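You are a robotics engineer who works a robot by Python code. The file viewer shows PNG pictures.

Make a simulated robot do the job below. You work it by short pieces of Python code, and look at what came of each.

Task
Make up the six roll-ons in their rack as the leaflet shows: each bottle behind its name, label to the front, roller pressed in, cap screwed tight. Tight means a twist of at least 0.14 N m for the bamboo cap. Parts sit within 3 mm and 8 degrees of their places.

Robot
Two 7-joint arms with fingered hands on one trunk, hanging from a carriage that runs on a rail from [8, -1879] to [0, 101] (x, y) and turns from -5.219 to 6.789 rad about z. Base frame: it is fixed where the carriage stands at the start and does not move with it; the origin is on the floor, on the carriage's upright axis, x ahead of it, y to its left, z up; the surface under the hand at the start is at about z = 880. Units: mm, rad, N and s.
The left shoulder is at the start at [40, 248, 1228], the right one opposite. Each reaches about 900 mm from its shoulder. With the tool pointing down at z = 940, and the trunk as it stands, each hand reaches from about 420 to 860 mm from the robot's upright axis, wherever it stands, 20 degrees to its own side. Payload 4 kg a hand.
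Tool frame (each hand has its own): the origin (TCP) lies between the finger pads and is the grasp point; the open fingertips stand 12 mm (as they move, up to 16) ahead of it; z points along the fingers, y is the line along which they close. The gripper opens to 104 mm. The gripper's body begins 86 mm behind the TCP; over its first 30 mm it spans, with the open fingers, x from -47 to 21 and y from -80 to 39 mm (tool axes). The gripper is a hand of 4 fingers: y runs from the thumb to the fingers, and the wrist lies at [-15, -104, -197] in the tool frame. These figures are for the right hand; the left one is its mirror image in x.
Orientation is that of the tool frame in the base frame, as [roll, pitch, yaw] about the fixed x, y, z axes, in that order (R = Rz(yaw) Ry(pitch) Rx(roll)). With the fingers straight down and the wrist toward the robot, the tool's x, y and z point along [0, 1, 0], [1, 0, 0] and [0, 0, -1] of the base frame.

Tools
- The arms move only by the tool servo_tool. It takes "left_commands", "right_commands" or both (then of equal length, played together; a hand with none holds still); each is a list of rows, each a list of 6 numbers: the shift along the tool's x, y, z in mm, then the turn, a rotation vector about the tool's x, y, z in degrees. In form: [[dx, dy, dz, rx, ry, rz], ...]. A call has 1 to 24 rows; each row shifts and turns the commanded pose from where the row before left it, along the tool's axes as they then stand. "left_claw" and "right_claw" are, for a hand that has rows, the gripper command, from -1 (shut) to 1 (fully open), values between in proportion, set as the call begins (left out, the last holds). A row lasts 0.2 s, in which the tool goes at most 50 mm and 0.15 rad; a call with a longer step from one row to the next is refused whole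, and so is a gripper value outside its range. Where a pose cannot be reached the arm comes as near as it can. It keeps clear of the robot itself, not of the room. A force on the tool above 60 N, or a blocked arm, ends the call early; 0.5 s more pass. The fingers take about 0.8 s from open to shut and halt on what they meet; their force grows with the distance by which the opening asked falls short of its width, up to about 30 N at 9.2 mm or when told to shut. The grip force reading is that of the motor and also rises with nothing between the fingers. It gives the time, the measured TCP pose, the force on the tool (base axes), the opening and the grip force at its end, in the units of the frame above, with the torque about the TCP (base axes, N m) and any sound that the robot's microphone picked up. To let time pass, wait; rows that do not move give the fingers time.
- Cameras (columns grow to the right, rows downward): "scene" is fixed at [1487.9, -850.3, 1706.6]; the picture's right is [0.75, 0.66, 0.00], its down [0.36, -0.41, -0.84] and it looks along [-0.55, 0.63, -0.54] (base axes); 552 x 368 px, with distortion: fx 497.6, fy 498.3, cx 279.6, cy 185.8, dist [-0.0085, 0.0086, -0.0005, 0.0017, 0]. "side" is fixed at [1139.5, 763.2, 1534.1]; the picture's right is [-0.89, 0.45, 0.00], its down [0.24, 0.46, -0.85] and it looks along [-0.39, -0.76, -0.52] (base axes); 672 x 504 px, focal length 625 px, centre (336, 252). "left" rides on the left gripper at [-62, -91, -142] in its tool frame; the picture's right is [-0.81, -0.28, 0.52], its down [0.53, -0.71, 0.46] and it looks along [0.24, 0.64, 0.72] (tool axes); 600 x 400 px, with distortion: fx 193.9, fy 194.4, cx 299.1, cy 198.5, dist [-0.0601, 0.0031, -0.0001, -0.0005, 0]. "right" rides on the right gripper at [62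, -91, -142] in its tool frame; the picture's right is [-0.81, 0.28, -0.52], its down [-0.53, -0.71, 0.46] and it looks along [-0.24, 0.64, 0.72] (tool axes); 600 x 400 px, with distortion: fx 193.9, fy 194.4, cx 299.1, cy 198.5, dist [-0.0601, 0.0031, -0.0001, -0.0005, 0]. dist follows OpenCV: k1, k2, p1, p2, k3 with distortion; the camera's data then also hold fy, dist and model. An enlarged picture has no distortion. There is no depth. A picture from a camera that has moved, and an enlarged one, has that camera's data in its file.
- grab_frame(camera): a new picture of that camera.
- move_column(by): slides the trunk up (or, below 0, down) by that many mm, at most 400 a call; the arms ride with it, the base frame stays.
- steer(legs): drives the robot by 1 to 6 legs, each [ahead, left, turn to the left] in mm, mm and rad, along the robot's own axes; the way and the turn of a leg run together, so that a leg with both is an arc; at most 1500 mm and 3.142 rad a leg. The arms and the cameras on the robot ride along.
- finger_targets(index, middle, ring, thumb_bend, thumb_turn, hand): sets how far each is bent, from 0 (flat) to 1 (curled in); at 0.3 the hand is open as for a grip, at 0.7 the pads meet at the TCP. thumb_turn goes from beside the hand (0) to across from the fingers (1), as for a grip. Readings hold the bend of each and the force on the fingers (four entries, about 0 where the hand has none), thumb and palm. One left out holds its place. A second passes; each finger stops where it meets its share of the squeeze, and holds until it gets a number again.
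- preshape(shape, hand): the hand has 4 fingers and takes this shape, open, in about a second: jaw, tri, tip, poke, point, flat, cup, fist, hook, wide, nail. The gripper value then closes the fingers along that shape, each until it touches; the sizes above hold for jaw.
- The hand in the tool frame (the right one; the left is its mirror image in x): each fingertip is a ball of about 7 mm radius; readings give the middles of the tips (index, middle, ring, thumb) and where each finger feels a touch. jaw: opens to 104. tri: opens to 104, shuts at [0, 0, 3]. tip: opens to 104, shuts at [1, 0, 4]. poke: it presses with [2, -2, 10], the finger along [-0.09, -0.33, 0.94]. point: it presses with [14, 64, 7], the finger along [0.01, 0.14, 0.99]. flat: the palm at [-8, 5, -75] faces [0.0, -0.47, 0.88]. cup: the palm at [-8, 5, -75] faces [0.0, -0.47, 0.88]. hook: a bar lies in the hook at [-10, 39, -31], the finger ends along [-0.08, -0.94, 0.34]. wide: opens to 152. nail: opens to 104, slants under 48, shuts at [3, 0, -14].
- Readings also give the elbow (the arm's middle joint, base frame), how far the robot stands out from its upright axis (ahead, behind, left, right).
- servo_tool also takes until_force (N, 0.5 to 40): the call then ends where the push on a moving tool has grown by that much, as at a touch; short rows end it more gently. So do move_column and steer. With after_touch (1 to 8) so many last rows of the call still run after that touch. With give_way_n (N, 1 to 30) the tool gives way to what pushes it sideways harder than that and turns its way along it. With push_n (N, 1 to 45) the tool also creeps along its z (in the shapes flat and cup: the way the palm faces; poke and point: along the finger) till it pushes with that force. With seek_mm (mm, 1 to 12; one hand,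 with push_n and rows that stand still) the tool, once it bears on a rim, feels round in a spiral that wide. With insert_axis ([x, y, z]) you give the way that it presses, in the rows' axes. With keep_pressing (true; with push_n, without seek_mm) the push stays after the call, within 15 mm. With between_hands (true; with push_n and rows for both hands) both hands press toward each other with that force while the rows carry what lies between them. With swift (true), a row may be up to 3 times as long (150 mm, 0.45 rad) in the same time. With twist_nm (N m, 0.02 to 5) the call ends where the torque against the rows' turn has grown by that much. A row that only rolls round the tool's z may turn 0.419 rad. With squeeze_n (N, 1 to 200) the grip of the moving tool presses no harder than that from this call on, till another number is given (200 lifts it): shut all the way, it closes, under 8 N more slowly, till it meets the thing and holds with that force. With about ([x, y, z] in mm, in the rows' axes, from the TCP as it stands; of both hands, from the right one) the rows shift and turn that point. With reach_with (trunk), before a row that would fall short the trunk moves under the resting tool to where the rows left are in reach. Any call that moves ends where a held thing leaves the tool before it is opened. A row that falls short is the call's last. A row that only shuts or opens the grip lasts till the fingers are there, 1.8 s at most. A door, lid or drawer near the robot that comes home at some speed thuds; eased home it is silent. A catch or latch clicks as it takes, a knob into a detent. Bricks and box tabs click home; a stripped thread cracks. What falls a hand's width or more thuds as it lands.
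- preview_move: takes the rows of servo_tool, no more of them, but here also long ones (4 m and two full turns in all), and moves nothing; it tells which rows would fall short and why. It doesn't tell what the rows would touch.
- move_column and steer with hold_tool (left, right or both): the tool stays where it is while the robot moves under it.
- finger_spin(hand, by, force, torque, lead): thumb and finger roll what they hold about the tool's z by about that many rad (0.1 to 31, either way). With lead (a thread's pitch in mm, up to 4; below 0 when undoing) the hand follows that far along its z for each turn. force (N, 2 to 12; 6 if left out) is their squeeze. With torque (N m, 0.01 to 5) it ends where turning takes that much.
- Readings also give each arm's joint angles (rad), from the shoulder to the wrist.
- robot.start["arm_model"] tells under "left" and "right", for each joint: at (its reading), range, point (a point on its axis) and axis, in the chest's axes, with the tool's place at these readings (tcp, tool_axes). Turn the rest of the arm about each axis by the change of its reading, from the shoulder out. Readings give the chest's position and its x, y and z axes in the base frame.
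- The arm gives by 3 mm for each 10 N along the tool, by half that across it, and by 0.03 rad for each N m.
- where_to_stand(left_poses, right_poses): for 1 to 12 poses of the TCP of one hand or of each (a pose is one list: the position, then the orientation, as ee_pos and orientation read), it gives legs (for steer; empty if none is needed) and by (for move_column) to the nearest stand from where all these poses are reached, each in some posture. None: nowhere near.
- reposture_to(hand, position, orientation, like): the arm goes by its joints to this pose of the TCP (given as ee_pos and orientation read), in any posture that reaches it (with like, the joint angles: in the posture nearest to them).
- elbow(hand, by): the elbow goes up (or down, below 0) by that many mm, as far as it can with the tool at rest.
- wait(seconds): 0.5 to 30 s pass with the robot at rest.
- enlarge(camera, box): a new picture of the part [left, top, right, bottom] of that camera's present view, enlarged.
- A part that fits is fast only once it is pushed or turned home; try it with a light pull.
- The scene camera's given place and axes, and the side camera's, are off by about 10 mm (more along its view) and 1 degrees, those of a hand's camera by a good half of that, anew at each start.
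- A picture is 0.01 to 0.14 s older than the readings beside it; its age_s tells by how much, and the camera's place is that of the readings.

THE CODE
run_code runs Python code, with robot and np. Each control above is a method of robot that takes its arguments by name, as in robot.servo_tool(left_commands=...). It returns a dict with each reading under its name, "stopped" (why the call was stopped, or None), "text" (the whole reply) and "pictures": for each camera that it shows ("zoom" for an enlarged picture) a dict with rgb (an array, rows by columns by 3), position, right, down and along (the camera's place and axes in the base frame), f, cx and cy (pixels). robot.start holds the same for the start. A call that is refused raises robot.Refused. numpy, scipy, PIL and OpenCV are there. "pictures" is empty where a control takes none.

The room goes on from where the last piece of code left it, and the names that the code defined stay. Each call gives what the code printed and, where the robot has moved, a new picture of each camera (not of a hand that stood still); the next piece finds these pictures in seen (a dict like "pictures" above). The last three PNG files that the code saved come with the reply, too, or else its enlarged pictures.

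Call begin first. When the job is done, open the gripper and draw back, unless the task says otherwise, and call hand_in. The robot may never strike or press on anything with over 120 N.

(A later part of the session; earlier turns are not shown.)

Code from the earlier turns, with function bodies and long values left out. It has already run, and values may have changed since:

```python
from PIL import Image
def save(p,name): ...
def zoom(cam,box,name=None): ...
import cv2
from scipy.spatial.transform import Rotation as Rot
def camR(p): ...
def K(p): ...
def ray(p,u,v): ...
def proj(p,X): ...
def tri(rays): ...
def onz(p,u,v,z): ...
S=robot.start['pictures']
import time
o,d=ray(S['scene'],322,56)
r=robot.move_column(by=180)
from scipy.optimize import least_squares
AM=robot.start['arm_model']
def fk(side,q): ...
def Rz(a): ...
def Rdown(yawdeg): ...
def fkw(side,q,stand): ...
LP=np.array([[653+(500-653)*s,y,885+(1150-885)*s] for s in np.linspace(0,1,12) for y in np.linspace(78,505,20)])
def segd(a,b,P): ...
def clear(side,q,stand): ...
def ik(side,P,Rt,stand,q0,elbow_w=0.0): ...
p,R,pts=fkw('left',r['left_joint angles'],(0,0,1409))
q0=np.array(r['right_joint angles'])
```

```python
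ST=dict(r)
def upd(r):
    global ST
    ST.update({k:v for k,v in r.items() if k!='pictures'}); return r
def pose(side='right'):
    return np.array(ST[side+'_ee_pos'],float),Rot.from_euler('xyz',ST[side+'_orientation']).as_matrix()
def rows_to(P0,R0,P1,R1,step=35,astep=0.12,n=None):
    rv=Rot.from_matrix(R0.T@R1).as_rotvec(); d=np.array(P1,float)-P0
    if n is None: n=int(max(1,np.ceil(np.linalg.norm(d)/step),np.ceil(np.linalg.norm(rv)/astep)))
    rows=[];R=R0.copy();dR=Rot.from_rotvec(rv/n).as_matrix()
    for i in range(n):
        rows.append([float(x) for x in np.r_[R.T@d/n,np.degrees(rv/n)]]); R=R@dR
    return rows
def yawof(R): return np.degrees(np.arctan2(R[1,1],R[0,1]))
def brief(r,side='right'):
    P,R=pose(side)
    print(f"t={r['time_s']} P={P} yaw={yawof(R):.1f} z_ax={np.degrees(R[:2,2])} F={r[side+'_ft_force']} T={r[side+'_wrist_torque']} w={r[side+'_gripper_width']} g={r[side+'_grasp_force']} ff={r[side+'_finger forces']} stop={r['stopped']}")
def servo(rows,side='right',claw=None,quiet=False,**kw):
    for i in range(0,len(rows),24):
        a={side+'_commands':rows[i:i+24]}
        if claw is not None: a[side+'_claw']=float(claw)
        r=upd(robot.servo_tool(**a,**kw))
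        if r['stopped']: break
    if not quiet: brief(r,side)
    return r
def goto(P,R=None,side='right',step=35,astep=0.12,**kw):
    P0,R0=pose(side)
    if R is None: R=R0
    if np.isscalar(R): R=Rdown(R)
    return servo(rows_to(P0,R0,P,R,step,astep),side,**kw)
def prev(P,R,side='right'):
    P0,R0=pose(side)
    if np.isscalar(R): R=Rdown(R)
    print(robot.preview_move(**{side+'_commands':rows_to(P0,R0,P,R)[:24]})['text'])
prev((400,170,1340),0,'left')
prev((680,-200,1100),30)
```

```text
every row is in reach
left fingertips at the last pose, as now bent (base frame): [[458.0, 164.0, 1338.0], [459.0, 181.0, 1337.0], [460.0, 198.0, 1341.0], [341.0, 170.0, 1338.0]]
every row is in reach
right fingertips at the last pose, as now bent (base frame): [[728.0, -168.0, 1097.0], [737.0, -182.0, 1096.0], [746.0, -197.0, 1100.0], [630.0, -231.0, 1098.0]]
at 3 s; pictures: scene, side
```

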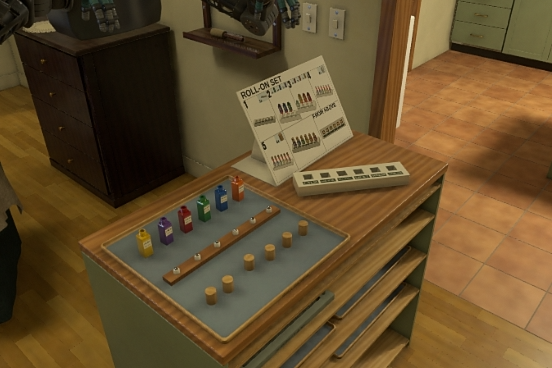

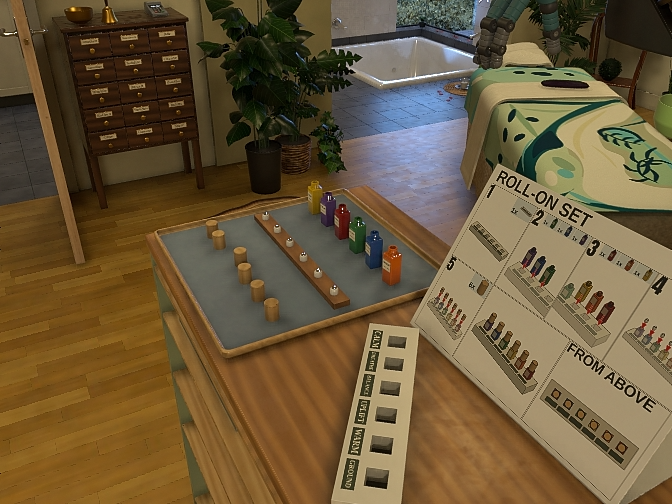

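```python
r=goto((400,170,1340),0,'left')
r=goto((680,-220,1250),15)
r=goto((680,-200,1100),30)
r=upd(robot.preshape(shape='tri',hand='right'))
r=servo([[0]*6]*2,claw=-0.5)
print(r['text'])
```

```text
t=4.3 P=[ 400.2  170.8 1338.8] yaw=0.1 z_ax=[ 0.15 -0.06] F=[1.2, 0.0, 0.2] T=[-0.04, -0.02, -0.04] w=103.8 g=0.1 ff=[0.1, 0.0, 0.0, 0.1, 0.0, 0.0] stop=None
t=6.7 P=[ 679.7 -220.1 1248. ] yaw=14.9 z_ax=[ 0.08 -0.16] F=[0.4, 0.1, -0.5] T=[0.02, 0.0, 0.01] w=103.7 g=0.1 ff=[0.0, 0.1, 0.0, 0.1, 0.0, 0.0] stop=None
t=8.2 P=[ 680.4 -201.3 1101.8] yaw=29.9 z_ax=[-0.33 -0.06] F=[0.0, -0.4, 0.4] T=[-0.04, -0.01, -0.03] w=103.7 g=0.0 ff=[0.0, 0.0, 0.1, 0.0, 0.0, 0.1] stop=None
t=11.1 P=[ 679.9 -200.  1102.4] yaw=29.8 z_ax=[-0.24 -0.  ] F=[0.3, 0.6, 0.5] T=[-0.01, 0.0, 0.0] w=25.6 g=0.1 ff=[0.0, 0.0, 0.0, 0.0, 0.0, 0.1] stop=None
time_s: 11.1
left_ee_pos: [400.3, 171.0, 1339.2]
left_orientation: [-3.141, 0.001, 1.571]
left_ft_force: [-0.6, -0.4, 1.3]
left_mean force: [0.08, 0.02, 0.07]
left_wrist_torque: [-0.01, -0.01, -0.02]
left_gripper_width: 103.8
left_grasp_force: 0.2
left_shape: jaw
left_bend: [0.3, 0.3, 0.3, 0.3, 0.97]
left_finger forces: [0.1, 0.1, 0.1, 0.0, 0.0, 0.1]
left_fingertips: [[-6.1, 57.4, 3.1], [10.2, 58.4, 4.0], [27.7, 60.3, 0.1], [0.3, -59.1, 2.4]]
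left_joint angles: [1.175, 0.834, -0.682, 2.431, 1.126, -2.018, 1.192]
left_elbow: [261.7, 476.6, 1340.6]
right_ee_pos: [679.9, -200.0, 1102.4]
right_orientation: [-3.138, -0.002, 2.091]
right_ft_force: [0.3, 0.6, 0.5]
right_mean force: [0.07, -0.08, -0.19]
right_wrist_torque: [-0.01, 0.0, 0.0]
right_gripper_width: 25.6
right_grasp_force: 0.1
right_shape: tri
right_bend: [0.61, 0.61, 0.95, 0.6, 1.0]
right_finger forces: [0.0, 0.0, 0.0, 0.0, 0.0, 0.1]
right_fingertips: [[8.4, 18.7, 4.5], [-8.4, 18.5, 3.0], [-24.7, -6.9, -55.0], [0.1, -21.3, 2.6]]
right_joint angles: [0.935, 0.593, -0.836, 1.342, 1.0, -1.105, -0.023]
right_elbow: [277.0, -412.0, 1257.1]
right joints allow a turn about the tool's z of: [2.269, -1.047]
trunk travel left (down, up): [-530.0, 233.0]
robot x, y, heading: [-1.9, -1.8, 0.005]
stands out: [739.0, 94.0, 555.0, 493.0]
chest position: [-0.8, 0.7, 1405.9]
chest axes: [[1.0, 0.0, 0.0], [0.0, 1.0, 0.0], [0.0, 0.0, 1.0]]
at 11 s; pictures: scene, right, left, side
```

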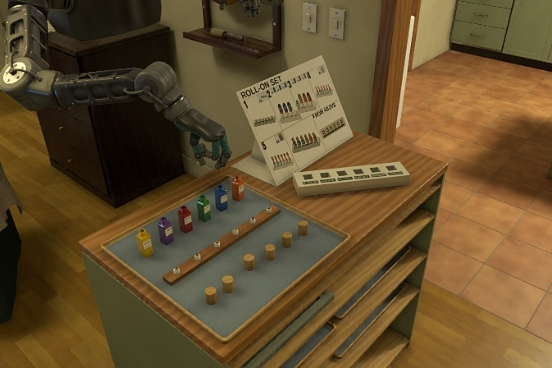

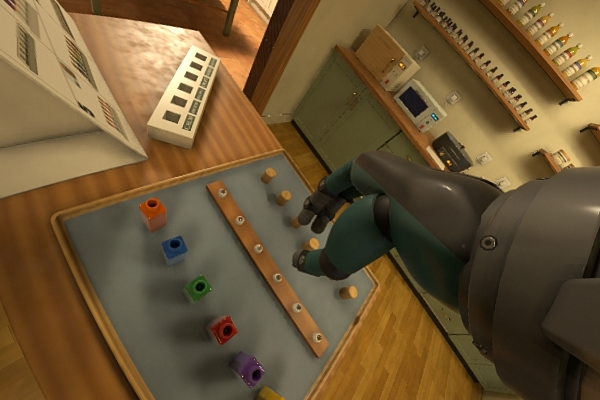

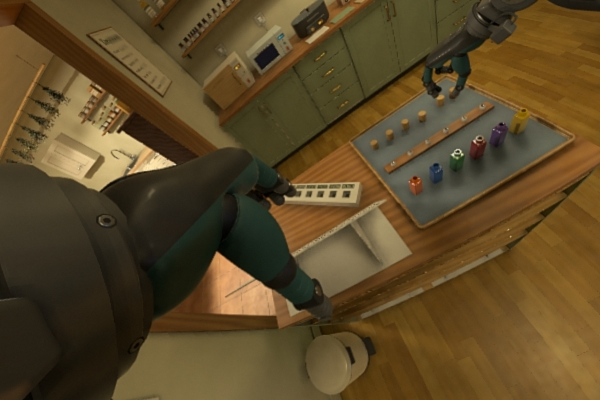

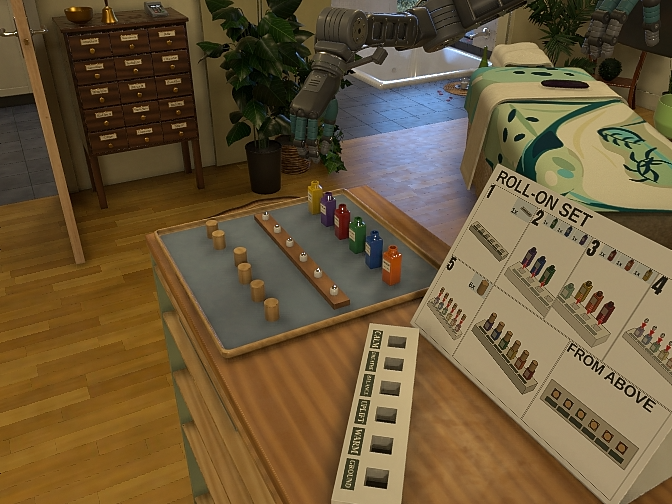

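```python
def zat(cam,X,half,name=None,base=None):
    b=base or robot.grab_frame(camera=cam)['pictures'][cam]
    u,v=proj(b,X)[0]; H,W=b['rgb'].shape[:2]; hh=half*H/W
    u=np.clip(u,half,W-half); v=np.clip(v,hh,H-hh)
    return zoom(cam,[float(u-half),float(v-hh),float(u+half),float(v+hh)],name)
P,R=pose()
p1=zat('side',P+[0,0,40],70,'a.png'); p2=zat('scene',P+[0,0,40],50,'b.png'); p3=zat('right',P,70,'c.png')
tips=P+np.array(ST['right_fingertips'])@R.T
for p in (p1,p2,p3): print(p['f'],proj(p,tips).round().tolist())
```

```text
2998.2 [[328.0, 385.0], [291.0, 372.0], [291.0, 196.0], [369.0, 342.0]]
2739.9 [[332.0, 271.0], [319.0, 288.0], [238.0, 181.0], [237.0, 267.0]]
809.4 [[282.0, 117.0], [342.0, 151.0], [574.0, 196.0], [264.0, 286.0]]
at 11 s; pictures: a.png, b.png, c.png
```

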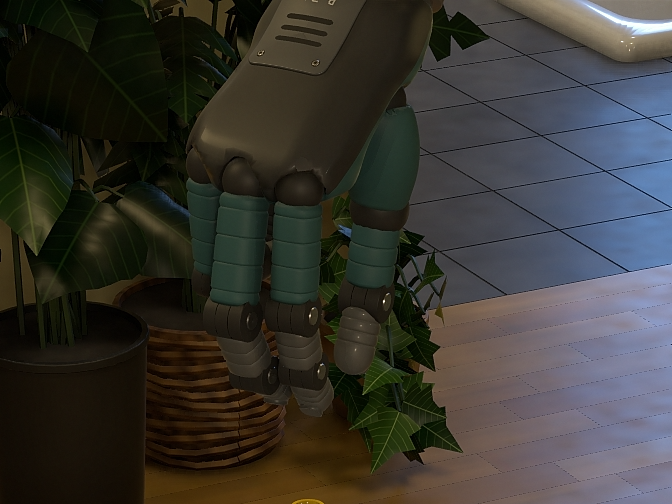

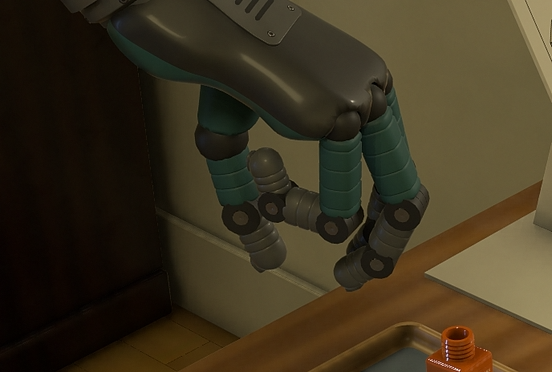

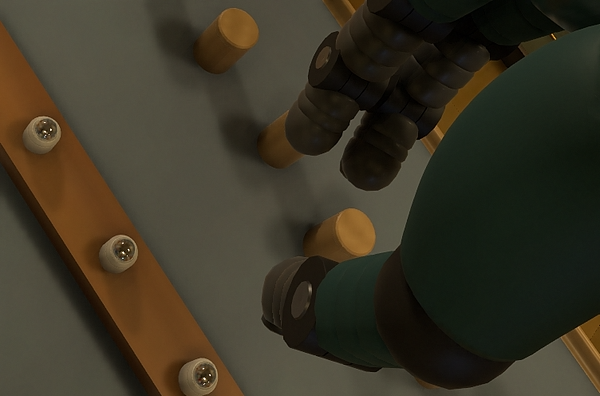

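```python
def ony(p,u,v,y):
    o,d=ray(p,u,v); return o+d*(y-o[1])/d[1]
sb=seen['scene']
print('shelf on wall y=900',ony(sb,282,50,900),ony(sb,206,26,900))
z=ony(sb,282,50,900)[2]; print('front',onz(sb,265,56,z),onz(sb,183,33,z))
r=goto((700,-120,1110),45)
r=upd(robot.steer(legs=[[0,0,0.6]],hold_tool='right')); print(r['text'])
```

```text
shelf on wall y=900 [-37.32 900.   964.1 ] [-573.41  900.    980.32]
front [-38.73 783.22 964.1 ] [-610.16  771.82  964.1 ]
t=12.1 P=[ 698.2 -121.3 1109.4] yaw=45.3 z_ax=[ 0.06 -0.1 ] F=[0.9, -0.1, 0.8] T=[-0.02, -0.01, 0.04] w=25.6 g=0.1 ff=[0.0, 0.0, 0.0, 0.0, 0.1, 0.0] stop=None
time_s: 17.3
left_ee_pos: [235.3, 366.8, 1340.6]
left_orientation: [3.141, 0.0, 2.169]
left_ft_force: [0.9, 0.0, 0.0]
left_wrist_torque: [-0.03, 0.03, 0.01]
left_gripper_width: 103.8
left_grasp_force: 0.0
left_shape: jaw
left_bend: [0.3, 0.3, 0.3, 0.3, 0.97]
left_finger forces: [0.0, 0.0, 0.0, 0.0, 0.1, 0.1]
left_fingertips: [[-6.1, 57.4, 3.1], [10.2, 58.4, 4.0], [27.7, 60.3, 0.1], [0.3, -59.1, 2.4]]
left_joint angles: [1.171, 0.834, -0.684, 2.433, 1.124, -2.016, 1.192]
left_elbow: [-48.3, 542.4, 1338.1]
right_ee_pos: [699.3, -122.6, 1110.2]
right_orientation: [3.137, 0.002, 2.359]
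right_ft_force: [-0.7, 0.0, -0.8]
right_wrist_torque: [0.01, -0.01, 0.02]
right_gripper_width: 25.6
right_grasp_force: 0.1
right_shape: tri
right_bend: [0.6, 0.61, 0.95, 0.6, 1.0]
right_finger forces: [0.1, 0.1, 0.1, 0.1, 0.1, 0.0]
right_fingertips: [[8.8, 19.4, 4.4], [-7.9, 20.1, 3.9], [-24.7, -6.9, -55.0], [0.1, -21.3, 2.6]]
right_joint angles: [0.335, 1.567, -0.597, 1.78, 1.482, -0.665, 0.045]
right_elbow: [378.6, -434.8, 1397.4]
trunk travel left (down, up): [-529.0, 234.0]
robot x, y, heading: [1.1, 2.9, 0.599]
stands out: [569.0, 94.0, 555.0, 631.0]
chest position: [0.3, -0.1, 1407.9]
chest axes: [[0.827, 0.5622, 0.0], [-0.5622, 0.827, -0.0001], [0.0, 0.0001, 1.0]]
at 17 s; pictures: scene, right, left, side
```

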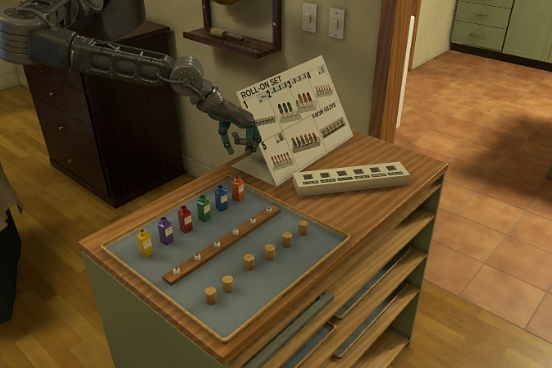

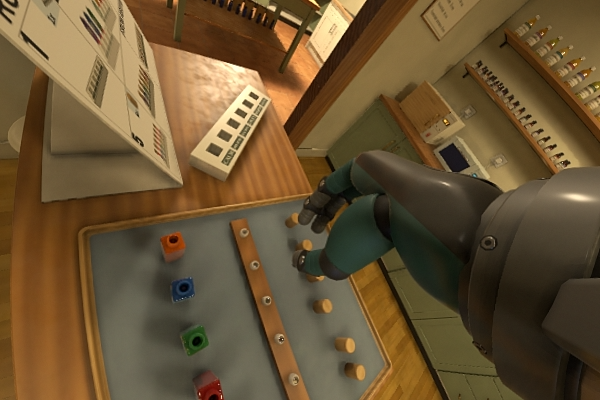

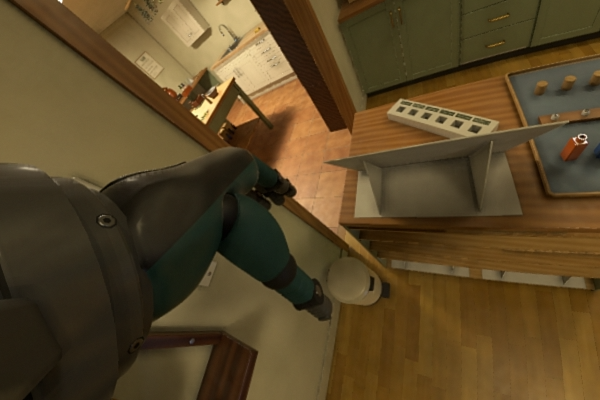

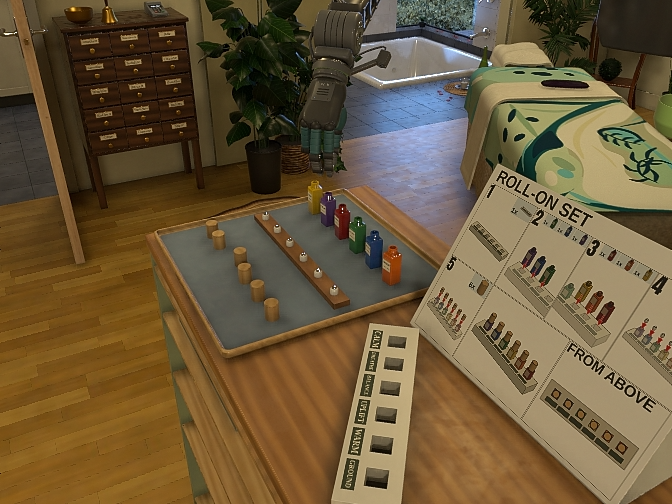

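```python
L=seen['left']
print([onz(L,*q,0) for q in [(331,390),(339,320)]])
print('mirror corner',tri([ray(L,257,352),ray(seen['scene'],282,50)]))
print('leaflet top corners',tri([ray(L,569,123),ray(seen['scene'],236,91),ray(seen['side'],498,164)]),tri([ray(L,325,163),ray(seen['scene'],322,56)]))
print('leaflet foot',[onz(L,*q,882) for q in [(523,214),(355,216)]])
```

```text
[array([-377.79,  789.2 ,    0.  ]), array([ 27.79, 808.68,   0.  ])]
mirror corner (array([  43.52,  707.27, 1005.08]), [69.1, 69.1])
leaflet top corners (array([ 496.54,   70.89, 1147.46]), [12.9, 13.4, 6.6]) (array([ 489.5 ,  489.64, 1142.97]), [13.3, 13.3])
leaflet foot [array([451.71,  60.37, 882.  ]), array([445.13, 478.22, 882.  ])]
at 17 s; pictures: none, as the robot has not moved
```

```python
def stand():
    c=ST['chest position']; a=ST['chest axes'][0]; return (c[1],float(np.arctan2(a[1],a[0])),c[2])
def status():
    s=stand(); print('stand',np.round(s,2),'q',ST['right_joint angles'],'elbow',ST['right_elbow'],clear('right',ST['right_joint angles'],s),'Lelbow',ST['left_elbow'])
def slide(dy,hold='right'):
    h=stand()[1]; kw={'hold_tool':hold} if hold else {}
    r=upd(robot.steer(legs=[[float(dy*np.sin(h)),float(dy*np.cos(h)),0]],**kw)); brief(r); status(); return r
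r=goto((740,-40,1110),45)
r=upd(robot.steer(legs=[[0,0,0.5]],hold_tool='right')); brief(r); status()
r=slide(60)
r=goto((790,100,1090),50); status()
```

```text
t=18.4 P=[ 739.4  -40.7 1108.9] yaw=45.2 z_ax=[0.1  0.11] F=[0.2, -1.0, 0.0] T=[0.02, -0.04, -0.01] w=25.6 g=0.0 ff=[0.0, 0.1, 0.0, 0.0, 0.0, 0.1] stop=None
t=23.0 P=[ 738.3  -38.1 1108.6] yaw=45.1 z_ax=[-0.31  0.18] F=[0.5, 0.4, 0.3] T=[0.02, 0.01, 0.0] w=25.6 g=0.1 ff=[0.1, 0.0, 0.0, 0.1, 0.1, 0.0] stop=None
stand [  -0.1    1.1 1407.9] q [0.651, 2.145, -1.398, 1.873, 2.035, -0.211, -0.155] elbow [455.6, -287.3, 1530.5] {'upper': 398, 'fore': 310, 'hand': 220, 'cam': 216} Lelbow [-302.8, 449.5, 1339.4]
t=24.9 P=[ 738.4  -38.2 1108.3] yaw=45.1 z_ax=[-0.31  0.18] F=[0.2, 1.1, -1.0] T=[-0.01, 0.01, 0.01] w=25.6 g=0.1 ff=[0.0, 0.1, 0.0, 0.0, 0.0, 0.0] stop=None
stand [  58.6    1.1 1406.9] q [0.955, 2.217, -1.628, 1.833, 2.14, -0.33, -0.429] elbow [421.7, -269.1, 1504.7] {'upper': 378, 'fore': 311, 'hand': 221, 'cam': 216} Lelbow [-303.3, 509.8, 1341.6]
t=26.4 P=[ 790.3   99.9 1091. ] yaw=50.2 z_ax=[-0.01 -0.19] F=[1.0, -0.2, 0.2] T=[0.03, 0.01, 0.0] w=25.6 g=0.1 ff=[0.0, 0.0, 0.0, 0.0, 0.0, 0.0] stop=None
stand [  58.8    1.1 1406.9] q [0.691, 1.866, -1.264, 1.621, 1.878, -0.38, -0.105] elbow [508.8, -189.7, 1464.6] {'upper': 360, 'fore': 277, 'hand': 221, 'cam': 201} Lelbow [-303.3, 509.8, 1341.6]
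at 26 s; pictures: scene, right, left, side
```

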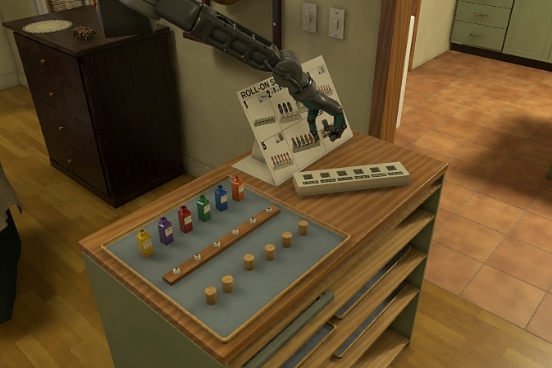

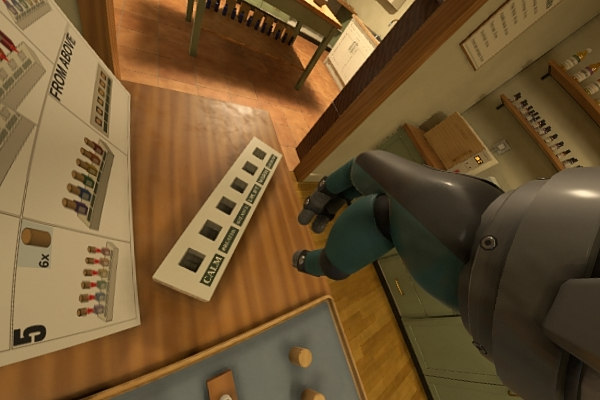

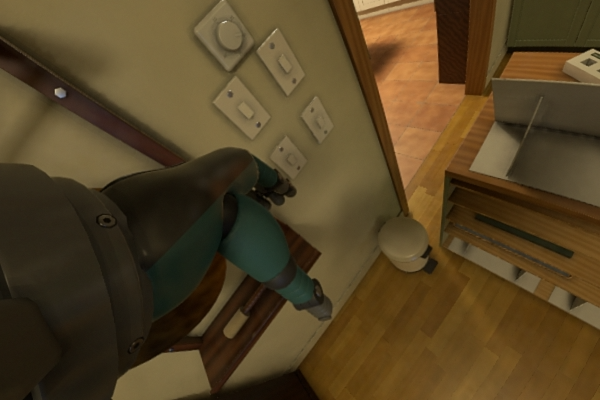

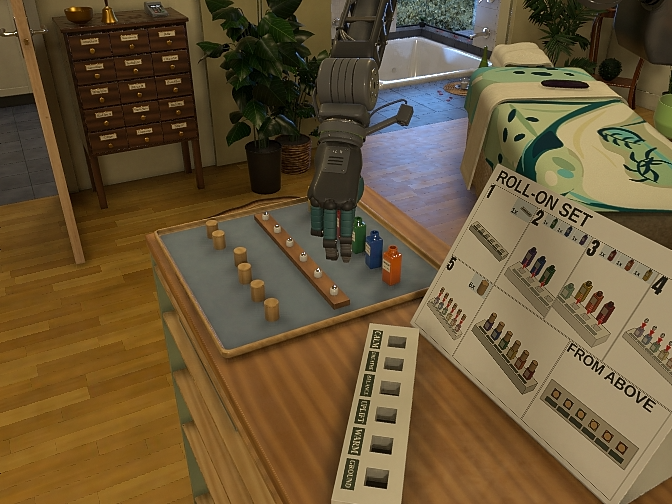

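```python
VIEWS=[]
rk0=np.array([722.6,147,918.]); ru=np.array([0.609,0.793,0]); 
TG={'r12':rk0+ru*20,'r34':rk0+ru*129,'r56':rk0+ru*238,'s_hi':np.array([735,-60,900.]),'s_mid':np.array([735,-200,900.]),'s_lo':np.array([735,-340,900.]),
    'c_hi':np.array([853,-70,905.]),'c_mid':np.array([850,-195,905.]),'c_lo':np.array([855,-332,905.]),'b_hi':np.array([616,-73,935.]),'b_mid':np.array([616,-200,935.]),'b_lo':np.array([616,-328,935.])}
def snap(keys,rad=70):
    b=robot.grab_frame(camera='right')['pictures']['right']; P,R=pose(); out=dict(P=P,R=R,base=b,z={})
    for k in keys:
        X=TG[k]; c=(X-b['position'])@camR(b)
        if c[2]<50: continue
        u,v=proj(b,X)[0]
        if not(10<u<590 and 10<v<390): continue
        half=float(np.clip(rad*1.5*194/c[2],50,130))
        out['z'][k]=zat('right',X,half,base=b)
    VIEWS.append(out); return out
def Rt(yaw,tx=0,ty=0): return Rdown(yaw)@Rot.from_euler('xy',[tx,ty],degrees=True).as_matrix()
t0=time.time()
RK=['r12','r34','r56']
snap(RK+['s_hi','c_hi'])
for P,R in [((830,200,1030),Rt(52)),((880,260,1040),Rt(20)),((830,130,1050),Rt(5)),((880,170,1050),Rt(75)),((850,200,1060),Rt(45,15,0)),((820,180,1050),Rt(45,-12,10))]:
    r=goto(P,R); status(); snap(RK)
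print(time.time()-t0)
save(VIEWS[1]['z']['r12'],'a.png'); save(VIEWS[2]['z']['r56'],'b.png'); save(VIEWS[4]['z']['r34'],'c.png')
```

```text
t=27.7 P=[ 830.3  200.8 1029.1] yaw=51.6 z_ax=[0.   0.19] F=[-0.5, 1.5, 0.3] T=[0.01, 0.02, -0.02] w=25.6 g=0.0 ff=[0.0, 0.0, 0.1, 0.0, 0.0, 0.0] stop=None
stand [  58.8    1.1 1406.9] q [0.695, 1.463, -1.112, 1.264, 1.663, -0.504, -0.065] elbow [545.3, -117.4, 1369.5] {'upper': 286, 'fore': 234, 'hand': 226, 'cam': 206} Lelbow [-303.3, 509.8, 1341.6]
t=29.1 P=[ 879.   258.9 1040.5] yaw=19.8 z_ax=[0.01 0.07] F=[-0.2, -0.7, -0.8] T=[-0.01, 0.04, -0.02] w=25.6 g=0.0 ff=[0.0, 0.1, 0.0, 0.0, 0.0, 0.0] stop=None
stand [  58.8    1.1 1406.9] q [0.894, 1.189, -1.075, 1.044, 0.979, -0.819, 0.792] elbow [552.7, -41.7, 1324.1] {'upper': 219, 'fore': 200, 'hand': 275, 'cam': 254} Lelbow [-303.3, 509.8, 1341.6]
t=30.5 P=[ 831.9  129.9 1049.8] yaw=5.5 z_ax=[0.03 0.  ] F=[-0.8, 0.0, 0.9] T=[0.0, -0.03, 0.02] w=25.6 g=0.0 ff=[0.0, 0.1, 0.1, 0.0, 0.0, 0.1] stop=None
stand [  58.9    1.1 1406.9] q [0.661, 1.606, -1.126, 1.532, 0.906, -0.824, 1.351] elbow [538.5, -146.4, 1405.0] {'upper': 318, 'fore': 229, 'hand': 237, 'cam': 225} Lelbow [-303.3, 509.8, 1341.6]
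t=33.3 P=[ 880.   170.6 1051.2] yaw=74.9 z_ax=[ 0.17 -0.26] F=[0.1, -0.2, -1.1] T=[0.01, -0.01, -0.02] w=25.6 g=0.0 ff=[0.1, 0.1, 0.0, 0.1, 0.1, 0.1] stop=None
stand [  58.9    1.1 1406.9] q [0.77, 1.272, -0.923, 0.74, 2.087, -0.929, -1.059] elbow [550.5, -69.4, 1334.6] {'upper': 240, 'fore': 236, 'hand': 279, 'cam': 278} Lelbow [-303.3, 509.8, 1341.6]
t=34.7 P=[ 849.5  200.2 1060.1] yaw=44.8 z_ax=[-10.16 -10.25] F=[-0.6, 0.1, 0.7] T=[0.0, 0.0, 0.04] w=25.6 g=0.1 ff=[0.1, 0.0, 0.0, 0.0, 0.0, 0.0] stop=None
stand [  60.     1.1 1408.8] q [0.979, 1.295, -1.162, 0.997, 1.532, -0.96, -0.009] elbow [556.9, -62.3, 1355.2] {'upper': 252, 'fore': 239, 'hand': 258, 'cam': 268} Lelbow [-304.4, 511.0, 1337.5]
t=36.2 P=[ 820.5  179.8 1051.5] yaw=42.9 z_ax=[ 1.28 15.41] F=[-0.3, -0.1, 0.1] T=[-0.03, 0.01, 0.02] w=25.6 g=0.1 ff=[0.1, 0.1, 0.0, 0.0, 0.0, 0.0] stop=None
stand [  60.2    1.1 1408.7] q [0.714, 1.637, -1.323, 1.429, 2.264, -0.133, -0.354] elbow [533.6, -156.5, 1408.0] {'upper': 324, 'fore': 242, 'hand': 228, 'cam': 195} Lelbow [-304.4, 511.0, 1337.5]
58.95014762878418
at 36 s; pictures: scene, right, side, a.png, b.png, c.png
```

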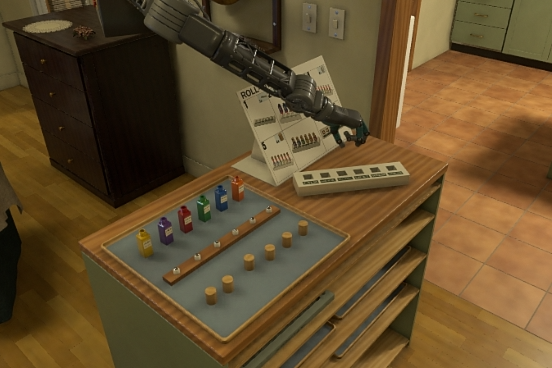

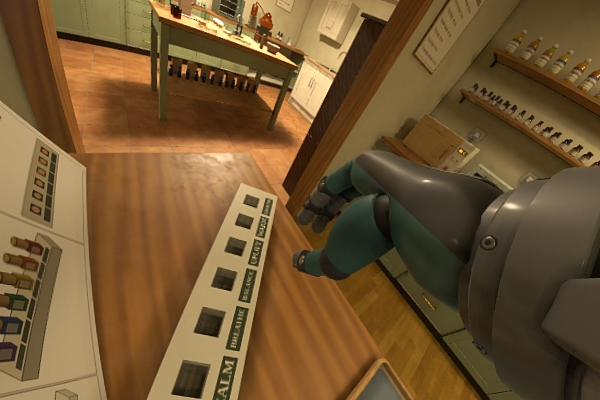

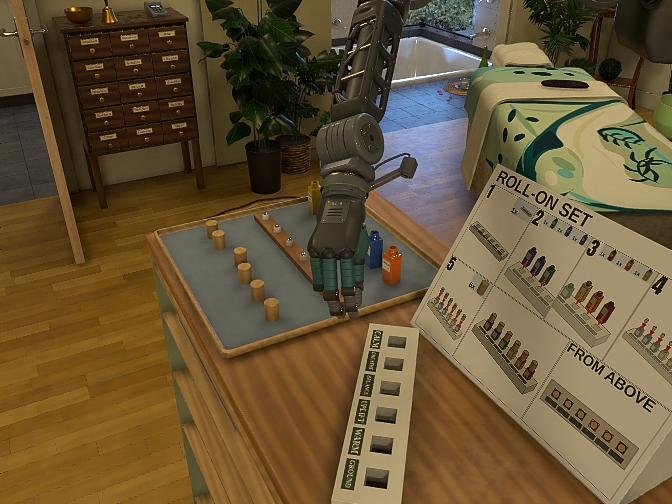

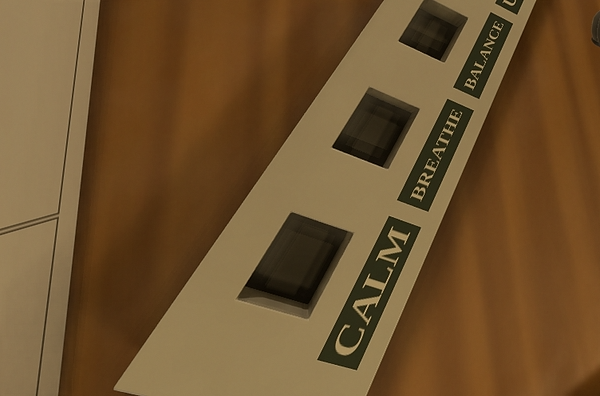

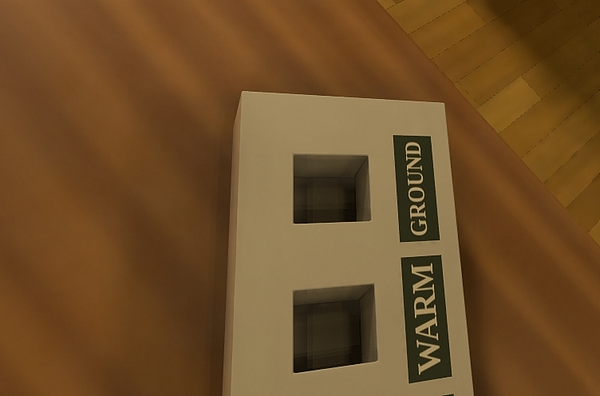

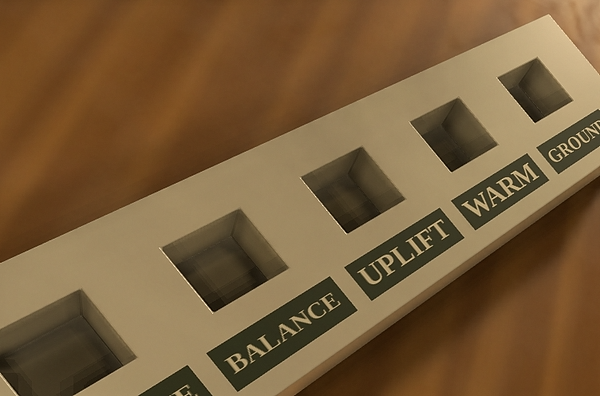

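```python
ALL=list(TG)
r=goto((820,60,1080),Rt(50)); snap(['r12','r34','s_hi','c_hi'])
for P,R,keys in [((800,-60,1040),Rt(60),['r12','s_hi','c_hi','b_hi']),((860,-120,1040),Rt(15),['s_hi','c_hi','c_mid','s_mid']),((720,-150,1070),Rt(80),['r12','s_hi','s_mid','b_hi','b_mid']),((700,-230,1070),Rt(20),['s_hi','s_mid','b_hi','b_mid','c_hi','c_mid','b_lo'])]:
    r=goto(P,R); status(); snap(keys)
r=slide(-200)
for P,R,keys in [((720,-380,1070),Rt(70),['s_lo','s_mid','b_lo','b_mid']),((860,-350,1040),Rt(50),['s_lo','s_mid','c_lo','c_mid']),((760,-380,1060),Rt(10),['s_lo','s_mid','c_lo','c_mid','b_lo'])]:
    r=goto(P,R); status(); snap(keys)
```

```text
t=37.4 P=[ 820.7   58.6 1078.5] yaw=50.0 z_ax=[-0.06 -0.07] F=[0.1, 0.1, -0.2] T=[0.0, 0.04, 0.04] w=25.6 g=0.1 ff=[0.0, 0.0, 0.0, 0.0, 0.0, 0.0] stop=None
t=38.6 P=[ 800.5  -59.8 1041.4] yaw=60.1 z_ax=[0.07 0.13] F=[0.0, 0.1, 0.6] T=[-0.01, 0.06, 0.05] w=25.6 g=0.0 ff=[0.0, 0.0, 0.0, 0.0, 0.0, 0.0] stop=None
stand [  59.1    1.1 1406.7] q [1.316, 1.963, -1.95, 1.354, 2.56, -0.586, -1.189] elbow [469.6, -249.0, 1418.9] {'upper': 362, 'fore': 345, 'hand': 246, 'cam': 266} Lelbow [-304.3, 509.4, 1337.0]
t=40.4 P=[ 858.5 -118.1 1037.9] yaw=15.1 z_ax=[-0.24 -0.12] F=[-0.9, 0.3, -1.4] T=[-0.02, 0.0, 0.03] w=25.6 g=0.1 ff=[0.1, 0.0, 0.0, 0.0, 0.1, 0.0] stop=None
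stand [  59.9    1.1 1404.4] q [0.581, 1.906, -1.569, 1.339, 2.354, -0.15, -0.115] elbow [503.5, -200.6, 1468.1] {'upper': 361, 'fore': 347, 'hand': 321, 'cam': 286} Lelbow [-305.4, 511.3, 1339.2]
t=42.8 P=[ 722.  -150.4 1071.8] yaw=79.9 z_ax=[0.42 0.08] F=[-0.1, 0.7, -0.1] T=[0.01, 0.02, -0.02] w=25.6 g=0.1 ff=[0.1, 0.0, 0.0, 0.0, 0.0, 0.0] stop=None
stand [  59.4    1.1 1406.2] q [1.496, 2.255, -1.946, 1.429, 2.405, -0.986, -1.517] elbow [392.1, -303.6, 1410.7] {'upper': 376, 'fore': 402, 'hand': 275, 'cam': 345} Lelbow [-306.0, 512.8, 1339.5]
t=45.1 P=[ 698.2 -229.4 1069. ] yaw=19.7 z_ax=[-0.23  0.04] F=[0.0, 0.1, 0.2] T=[0.01, 0.06, 0.04] w=25.6 g=0.0 ff=[0.0, 0.0, 0.0, 0.0, 0.0, 0.1] stop=None
stand [  59.4    1.1 1406.1] q [1.038, 2.436, -1.986, 1.787, 2.468, -0.157, -0.648] elbow [352.8, -302.4, 1510.9] {'upper': 378, 'fore': 391, 'hand': 335, 'cam': 302} Lelbow [-306.0, 512.8, 1339.5]
t=49.6 P=[ 699.5 -229.9 1068.6] yaw=19.9 z_ax=[-0.34 -0.  ] F=[-0.2, 0.5, -0.5] T=[0.0, 0.01, -0.04] w=25.6 g=0.1 ff=[0.1, 0.0, 0.1, 0.0, 0.0, 0.0] stop=None
stand [-141.     1.1 1408.3] q [0.134, 2.243, -1.309, 2.075, 2.88, 0.3, -0.463] elbow [477.3, -355.2, 1586.7] {'upper': 471, 'fore': 391, 'hand': 335, 'cam': 302} Lelbow [-303.3, 312.1, 1338.8]
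t=51.7 P=[ 719.2 -381.1 1071. ] yaw=70.0 z_ax=[0.04 0.27] F=[0.0, -0.2, 0.3] T=[0.04, 0.0, -0.03] w=25.6 g=0.2 ff=[0.0, 0.0, 0.0, 0.0, 0.0, 0.0] stop=None
stand [-140.9    1.1 1409.2] q [1.548, 2.342, -1.955, 1.45, 2.339, -0.935, -1.388] elbow [372.6, -514.3, 1403.7] {'upper': 472, 'fore': 601, 'hand': 482, 'cam': 542} Lelbow [-304.0, 309.8, 1338.2]
t=53.2 P=[ 859.1 -349.9 1040.1] yaw=49.9 z_ax=[-0.03 -0.39] F=[0.2, 0.4, 0.2] T=[0.03, 0.0, 0.04] w=25.6 g=0.2 ff=[0.0, 0.0, 0.0, 0.0, 0.1, 0.1] stop=None
stand [-141.1    1.1 1409.2] q [1.756, 1.936, -2.208, 0.953, 2.436, -0.777, -1.159] elbow [476.8, -440.3, 1373.2] {'upper': 472, 'fore': 553, 'hand': 499, 'cam': 515} Lelbow [-304.0, 309.8, 1338.2]
t=54.8 P=[ 761.2 -379.4 1060. ] yaw=10.2 z_ax=[0.34 0.24] F=[-0.3, 0.3, -0.4] T=[0.01, -0.01, 0.01] w=25.6 g=0.0 ff=[0.1, 0.0, 0.1, 0.0, 0.0, 0.0] stop=None
stand [-141.3    1.1 1406.9] q [0.581, 2.183, -1.752, 1.726, 2.353, 0.072, -0.063] elbow [447.7, -430.8, 1535.8] {'upper': 471, 'fore': 527, 'hand': 492, 'cam': 444} Lelbow [-306.9, 310.1, 1338.7]
at 55 s; pictures: scene, right, left, side, 126_zoom.png, 127_zoom.png, 128_zoom.png
```

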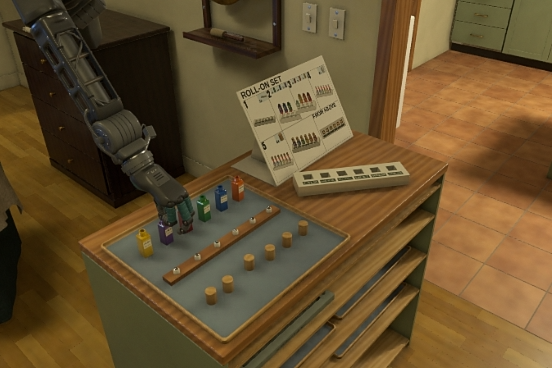

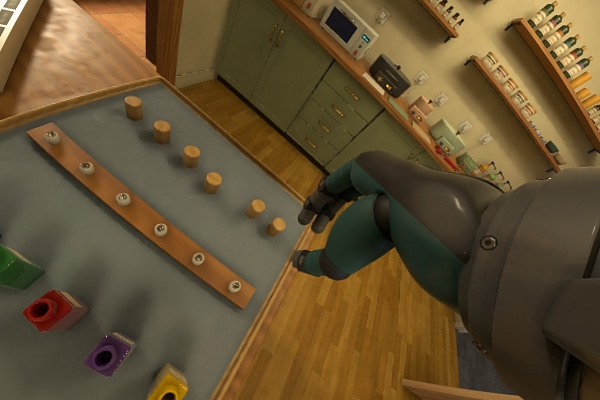

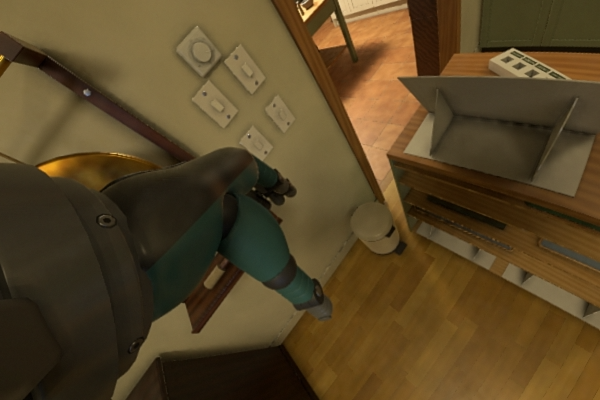

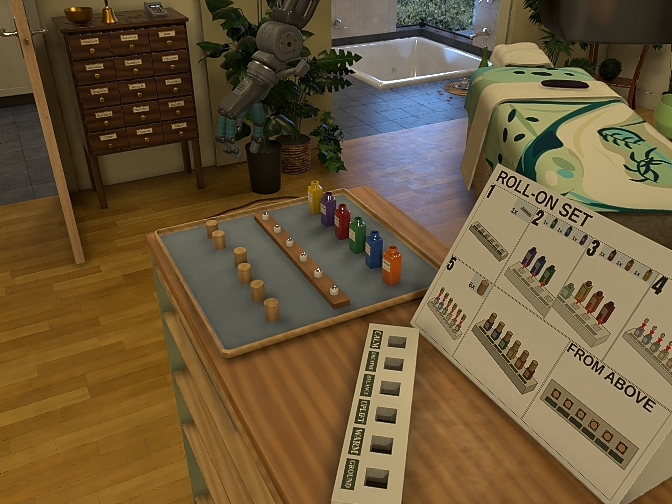

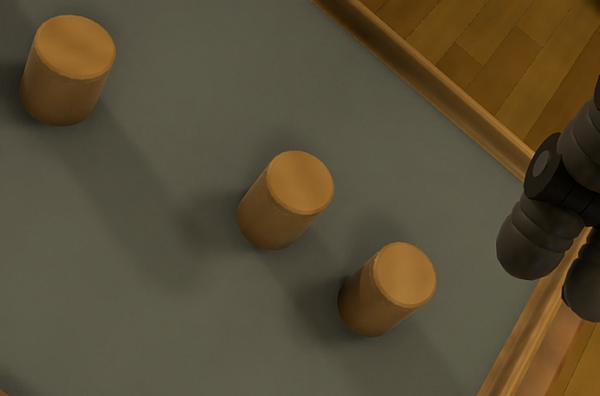

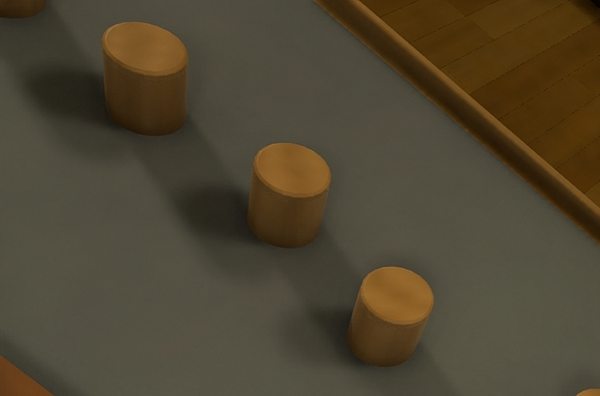

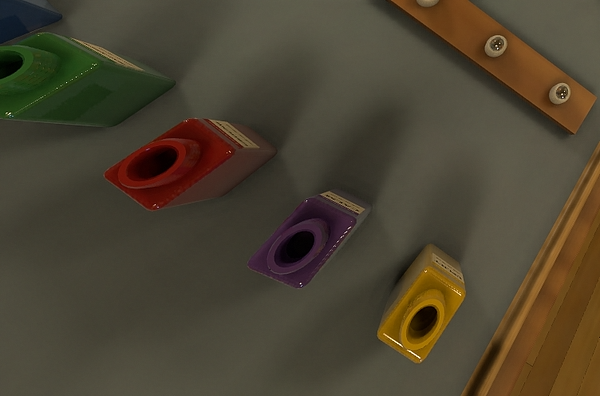

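```python
r=goto((720,-330,1230),Rt(20)); status()
FB={c:robot.grab_frame(camera=c)['pictures'][c] for c in ('scene','side')}
FZ={'scene':{},'side':{}}
for k,X in TG.items():
    FZ['scene'][k]=zat('scene',X,46,base=FB['scene']); FZ['side'][k]=zat('side',X,62,base=FB['side'])
from scipy.ndimage import map_coordinates, gaussian_filter
def mosaic(ims,name,cols=2,scale=1):
    ims=[i['rgb'] if isinstance(i,dict) else i for i in ims]
    h=max(i.shape[0] for i in ims); w=max(i.shape[1] for i in ims); rows=(len(ims)+cols-1)//cols
    M=np.zeros((rows*h,cols*w,3),np.uint8)
    for n,i in enumerate(ims): M[(n//cols)*h:(n//cols)*h+i.shape[0],(n%cols)*w:(n%cols)*w+i.shape[1]]=i
    if scale!=1: M=cv2.resize(M,None,fx=scale,fy=scale,interpolation=cv2.INTER_CUBIC)
    Image.fromarray(M).save(name)
mosaic([FZ['side']['r12'],FZ['side']['s_hi'],FZ['side']['b_hi'],FZ['side']['s_lo']],'a.png')
mosaic([FZ['scene']['r12'],FZ['scene']['s_hi'],FZ['scene']['b_hi'],FZ['scene']['s_lo']],'b.png')
import pickle; pickle.dump((VIEWS,FB,FZ),open('calib.pkl','wb'))
```

```text
t=56.8 P=[ 720.1 -329.7 1229.2] yaw=19.7 z_ax=[-0.43  0.09] F=[0.1, 0.1, -0.1] T=[0.0, 0.01, 0.0] w=25.6 g=0.1 ff=[0.0, 0.1, 0.0, 0.0, 0.0, 0.1] stop=None
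stand [-141.6    1.1 1408.4] q [1.255, 2.559, -1.492, 1.988, 1.625, -0.749, 0.251] elbow [312.6, -525.4, 1489.6] {'upper': 472, 'fore': 551, 'hand': 469, 'cam': 456} Lelbow [-305.7, 312.0, 1340.7]
at 57 s; pictures: scene, right, side, a.png, b.png
```

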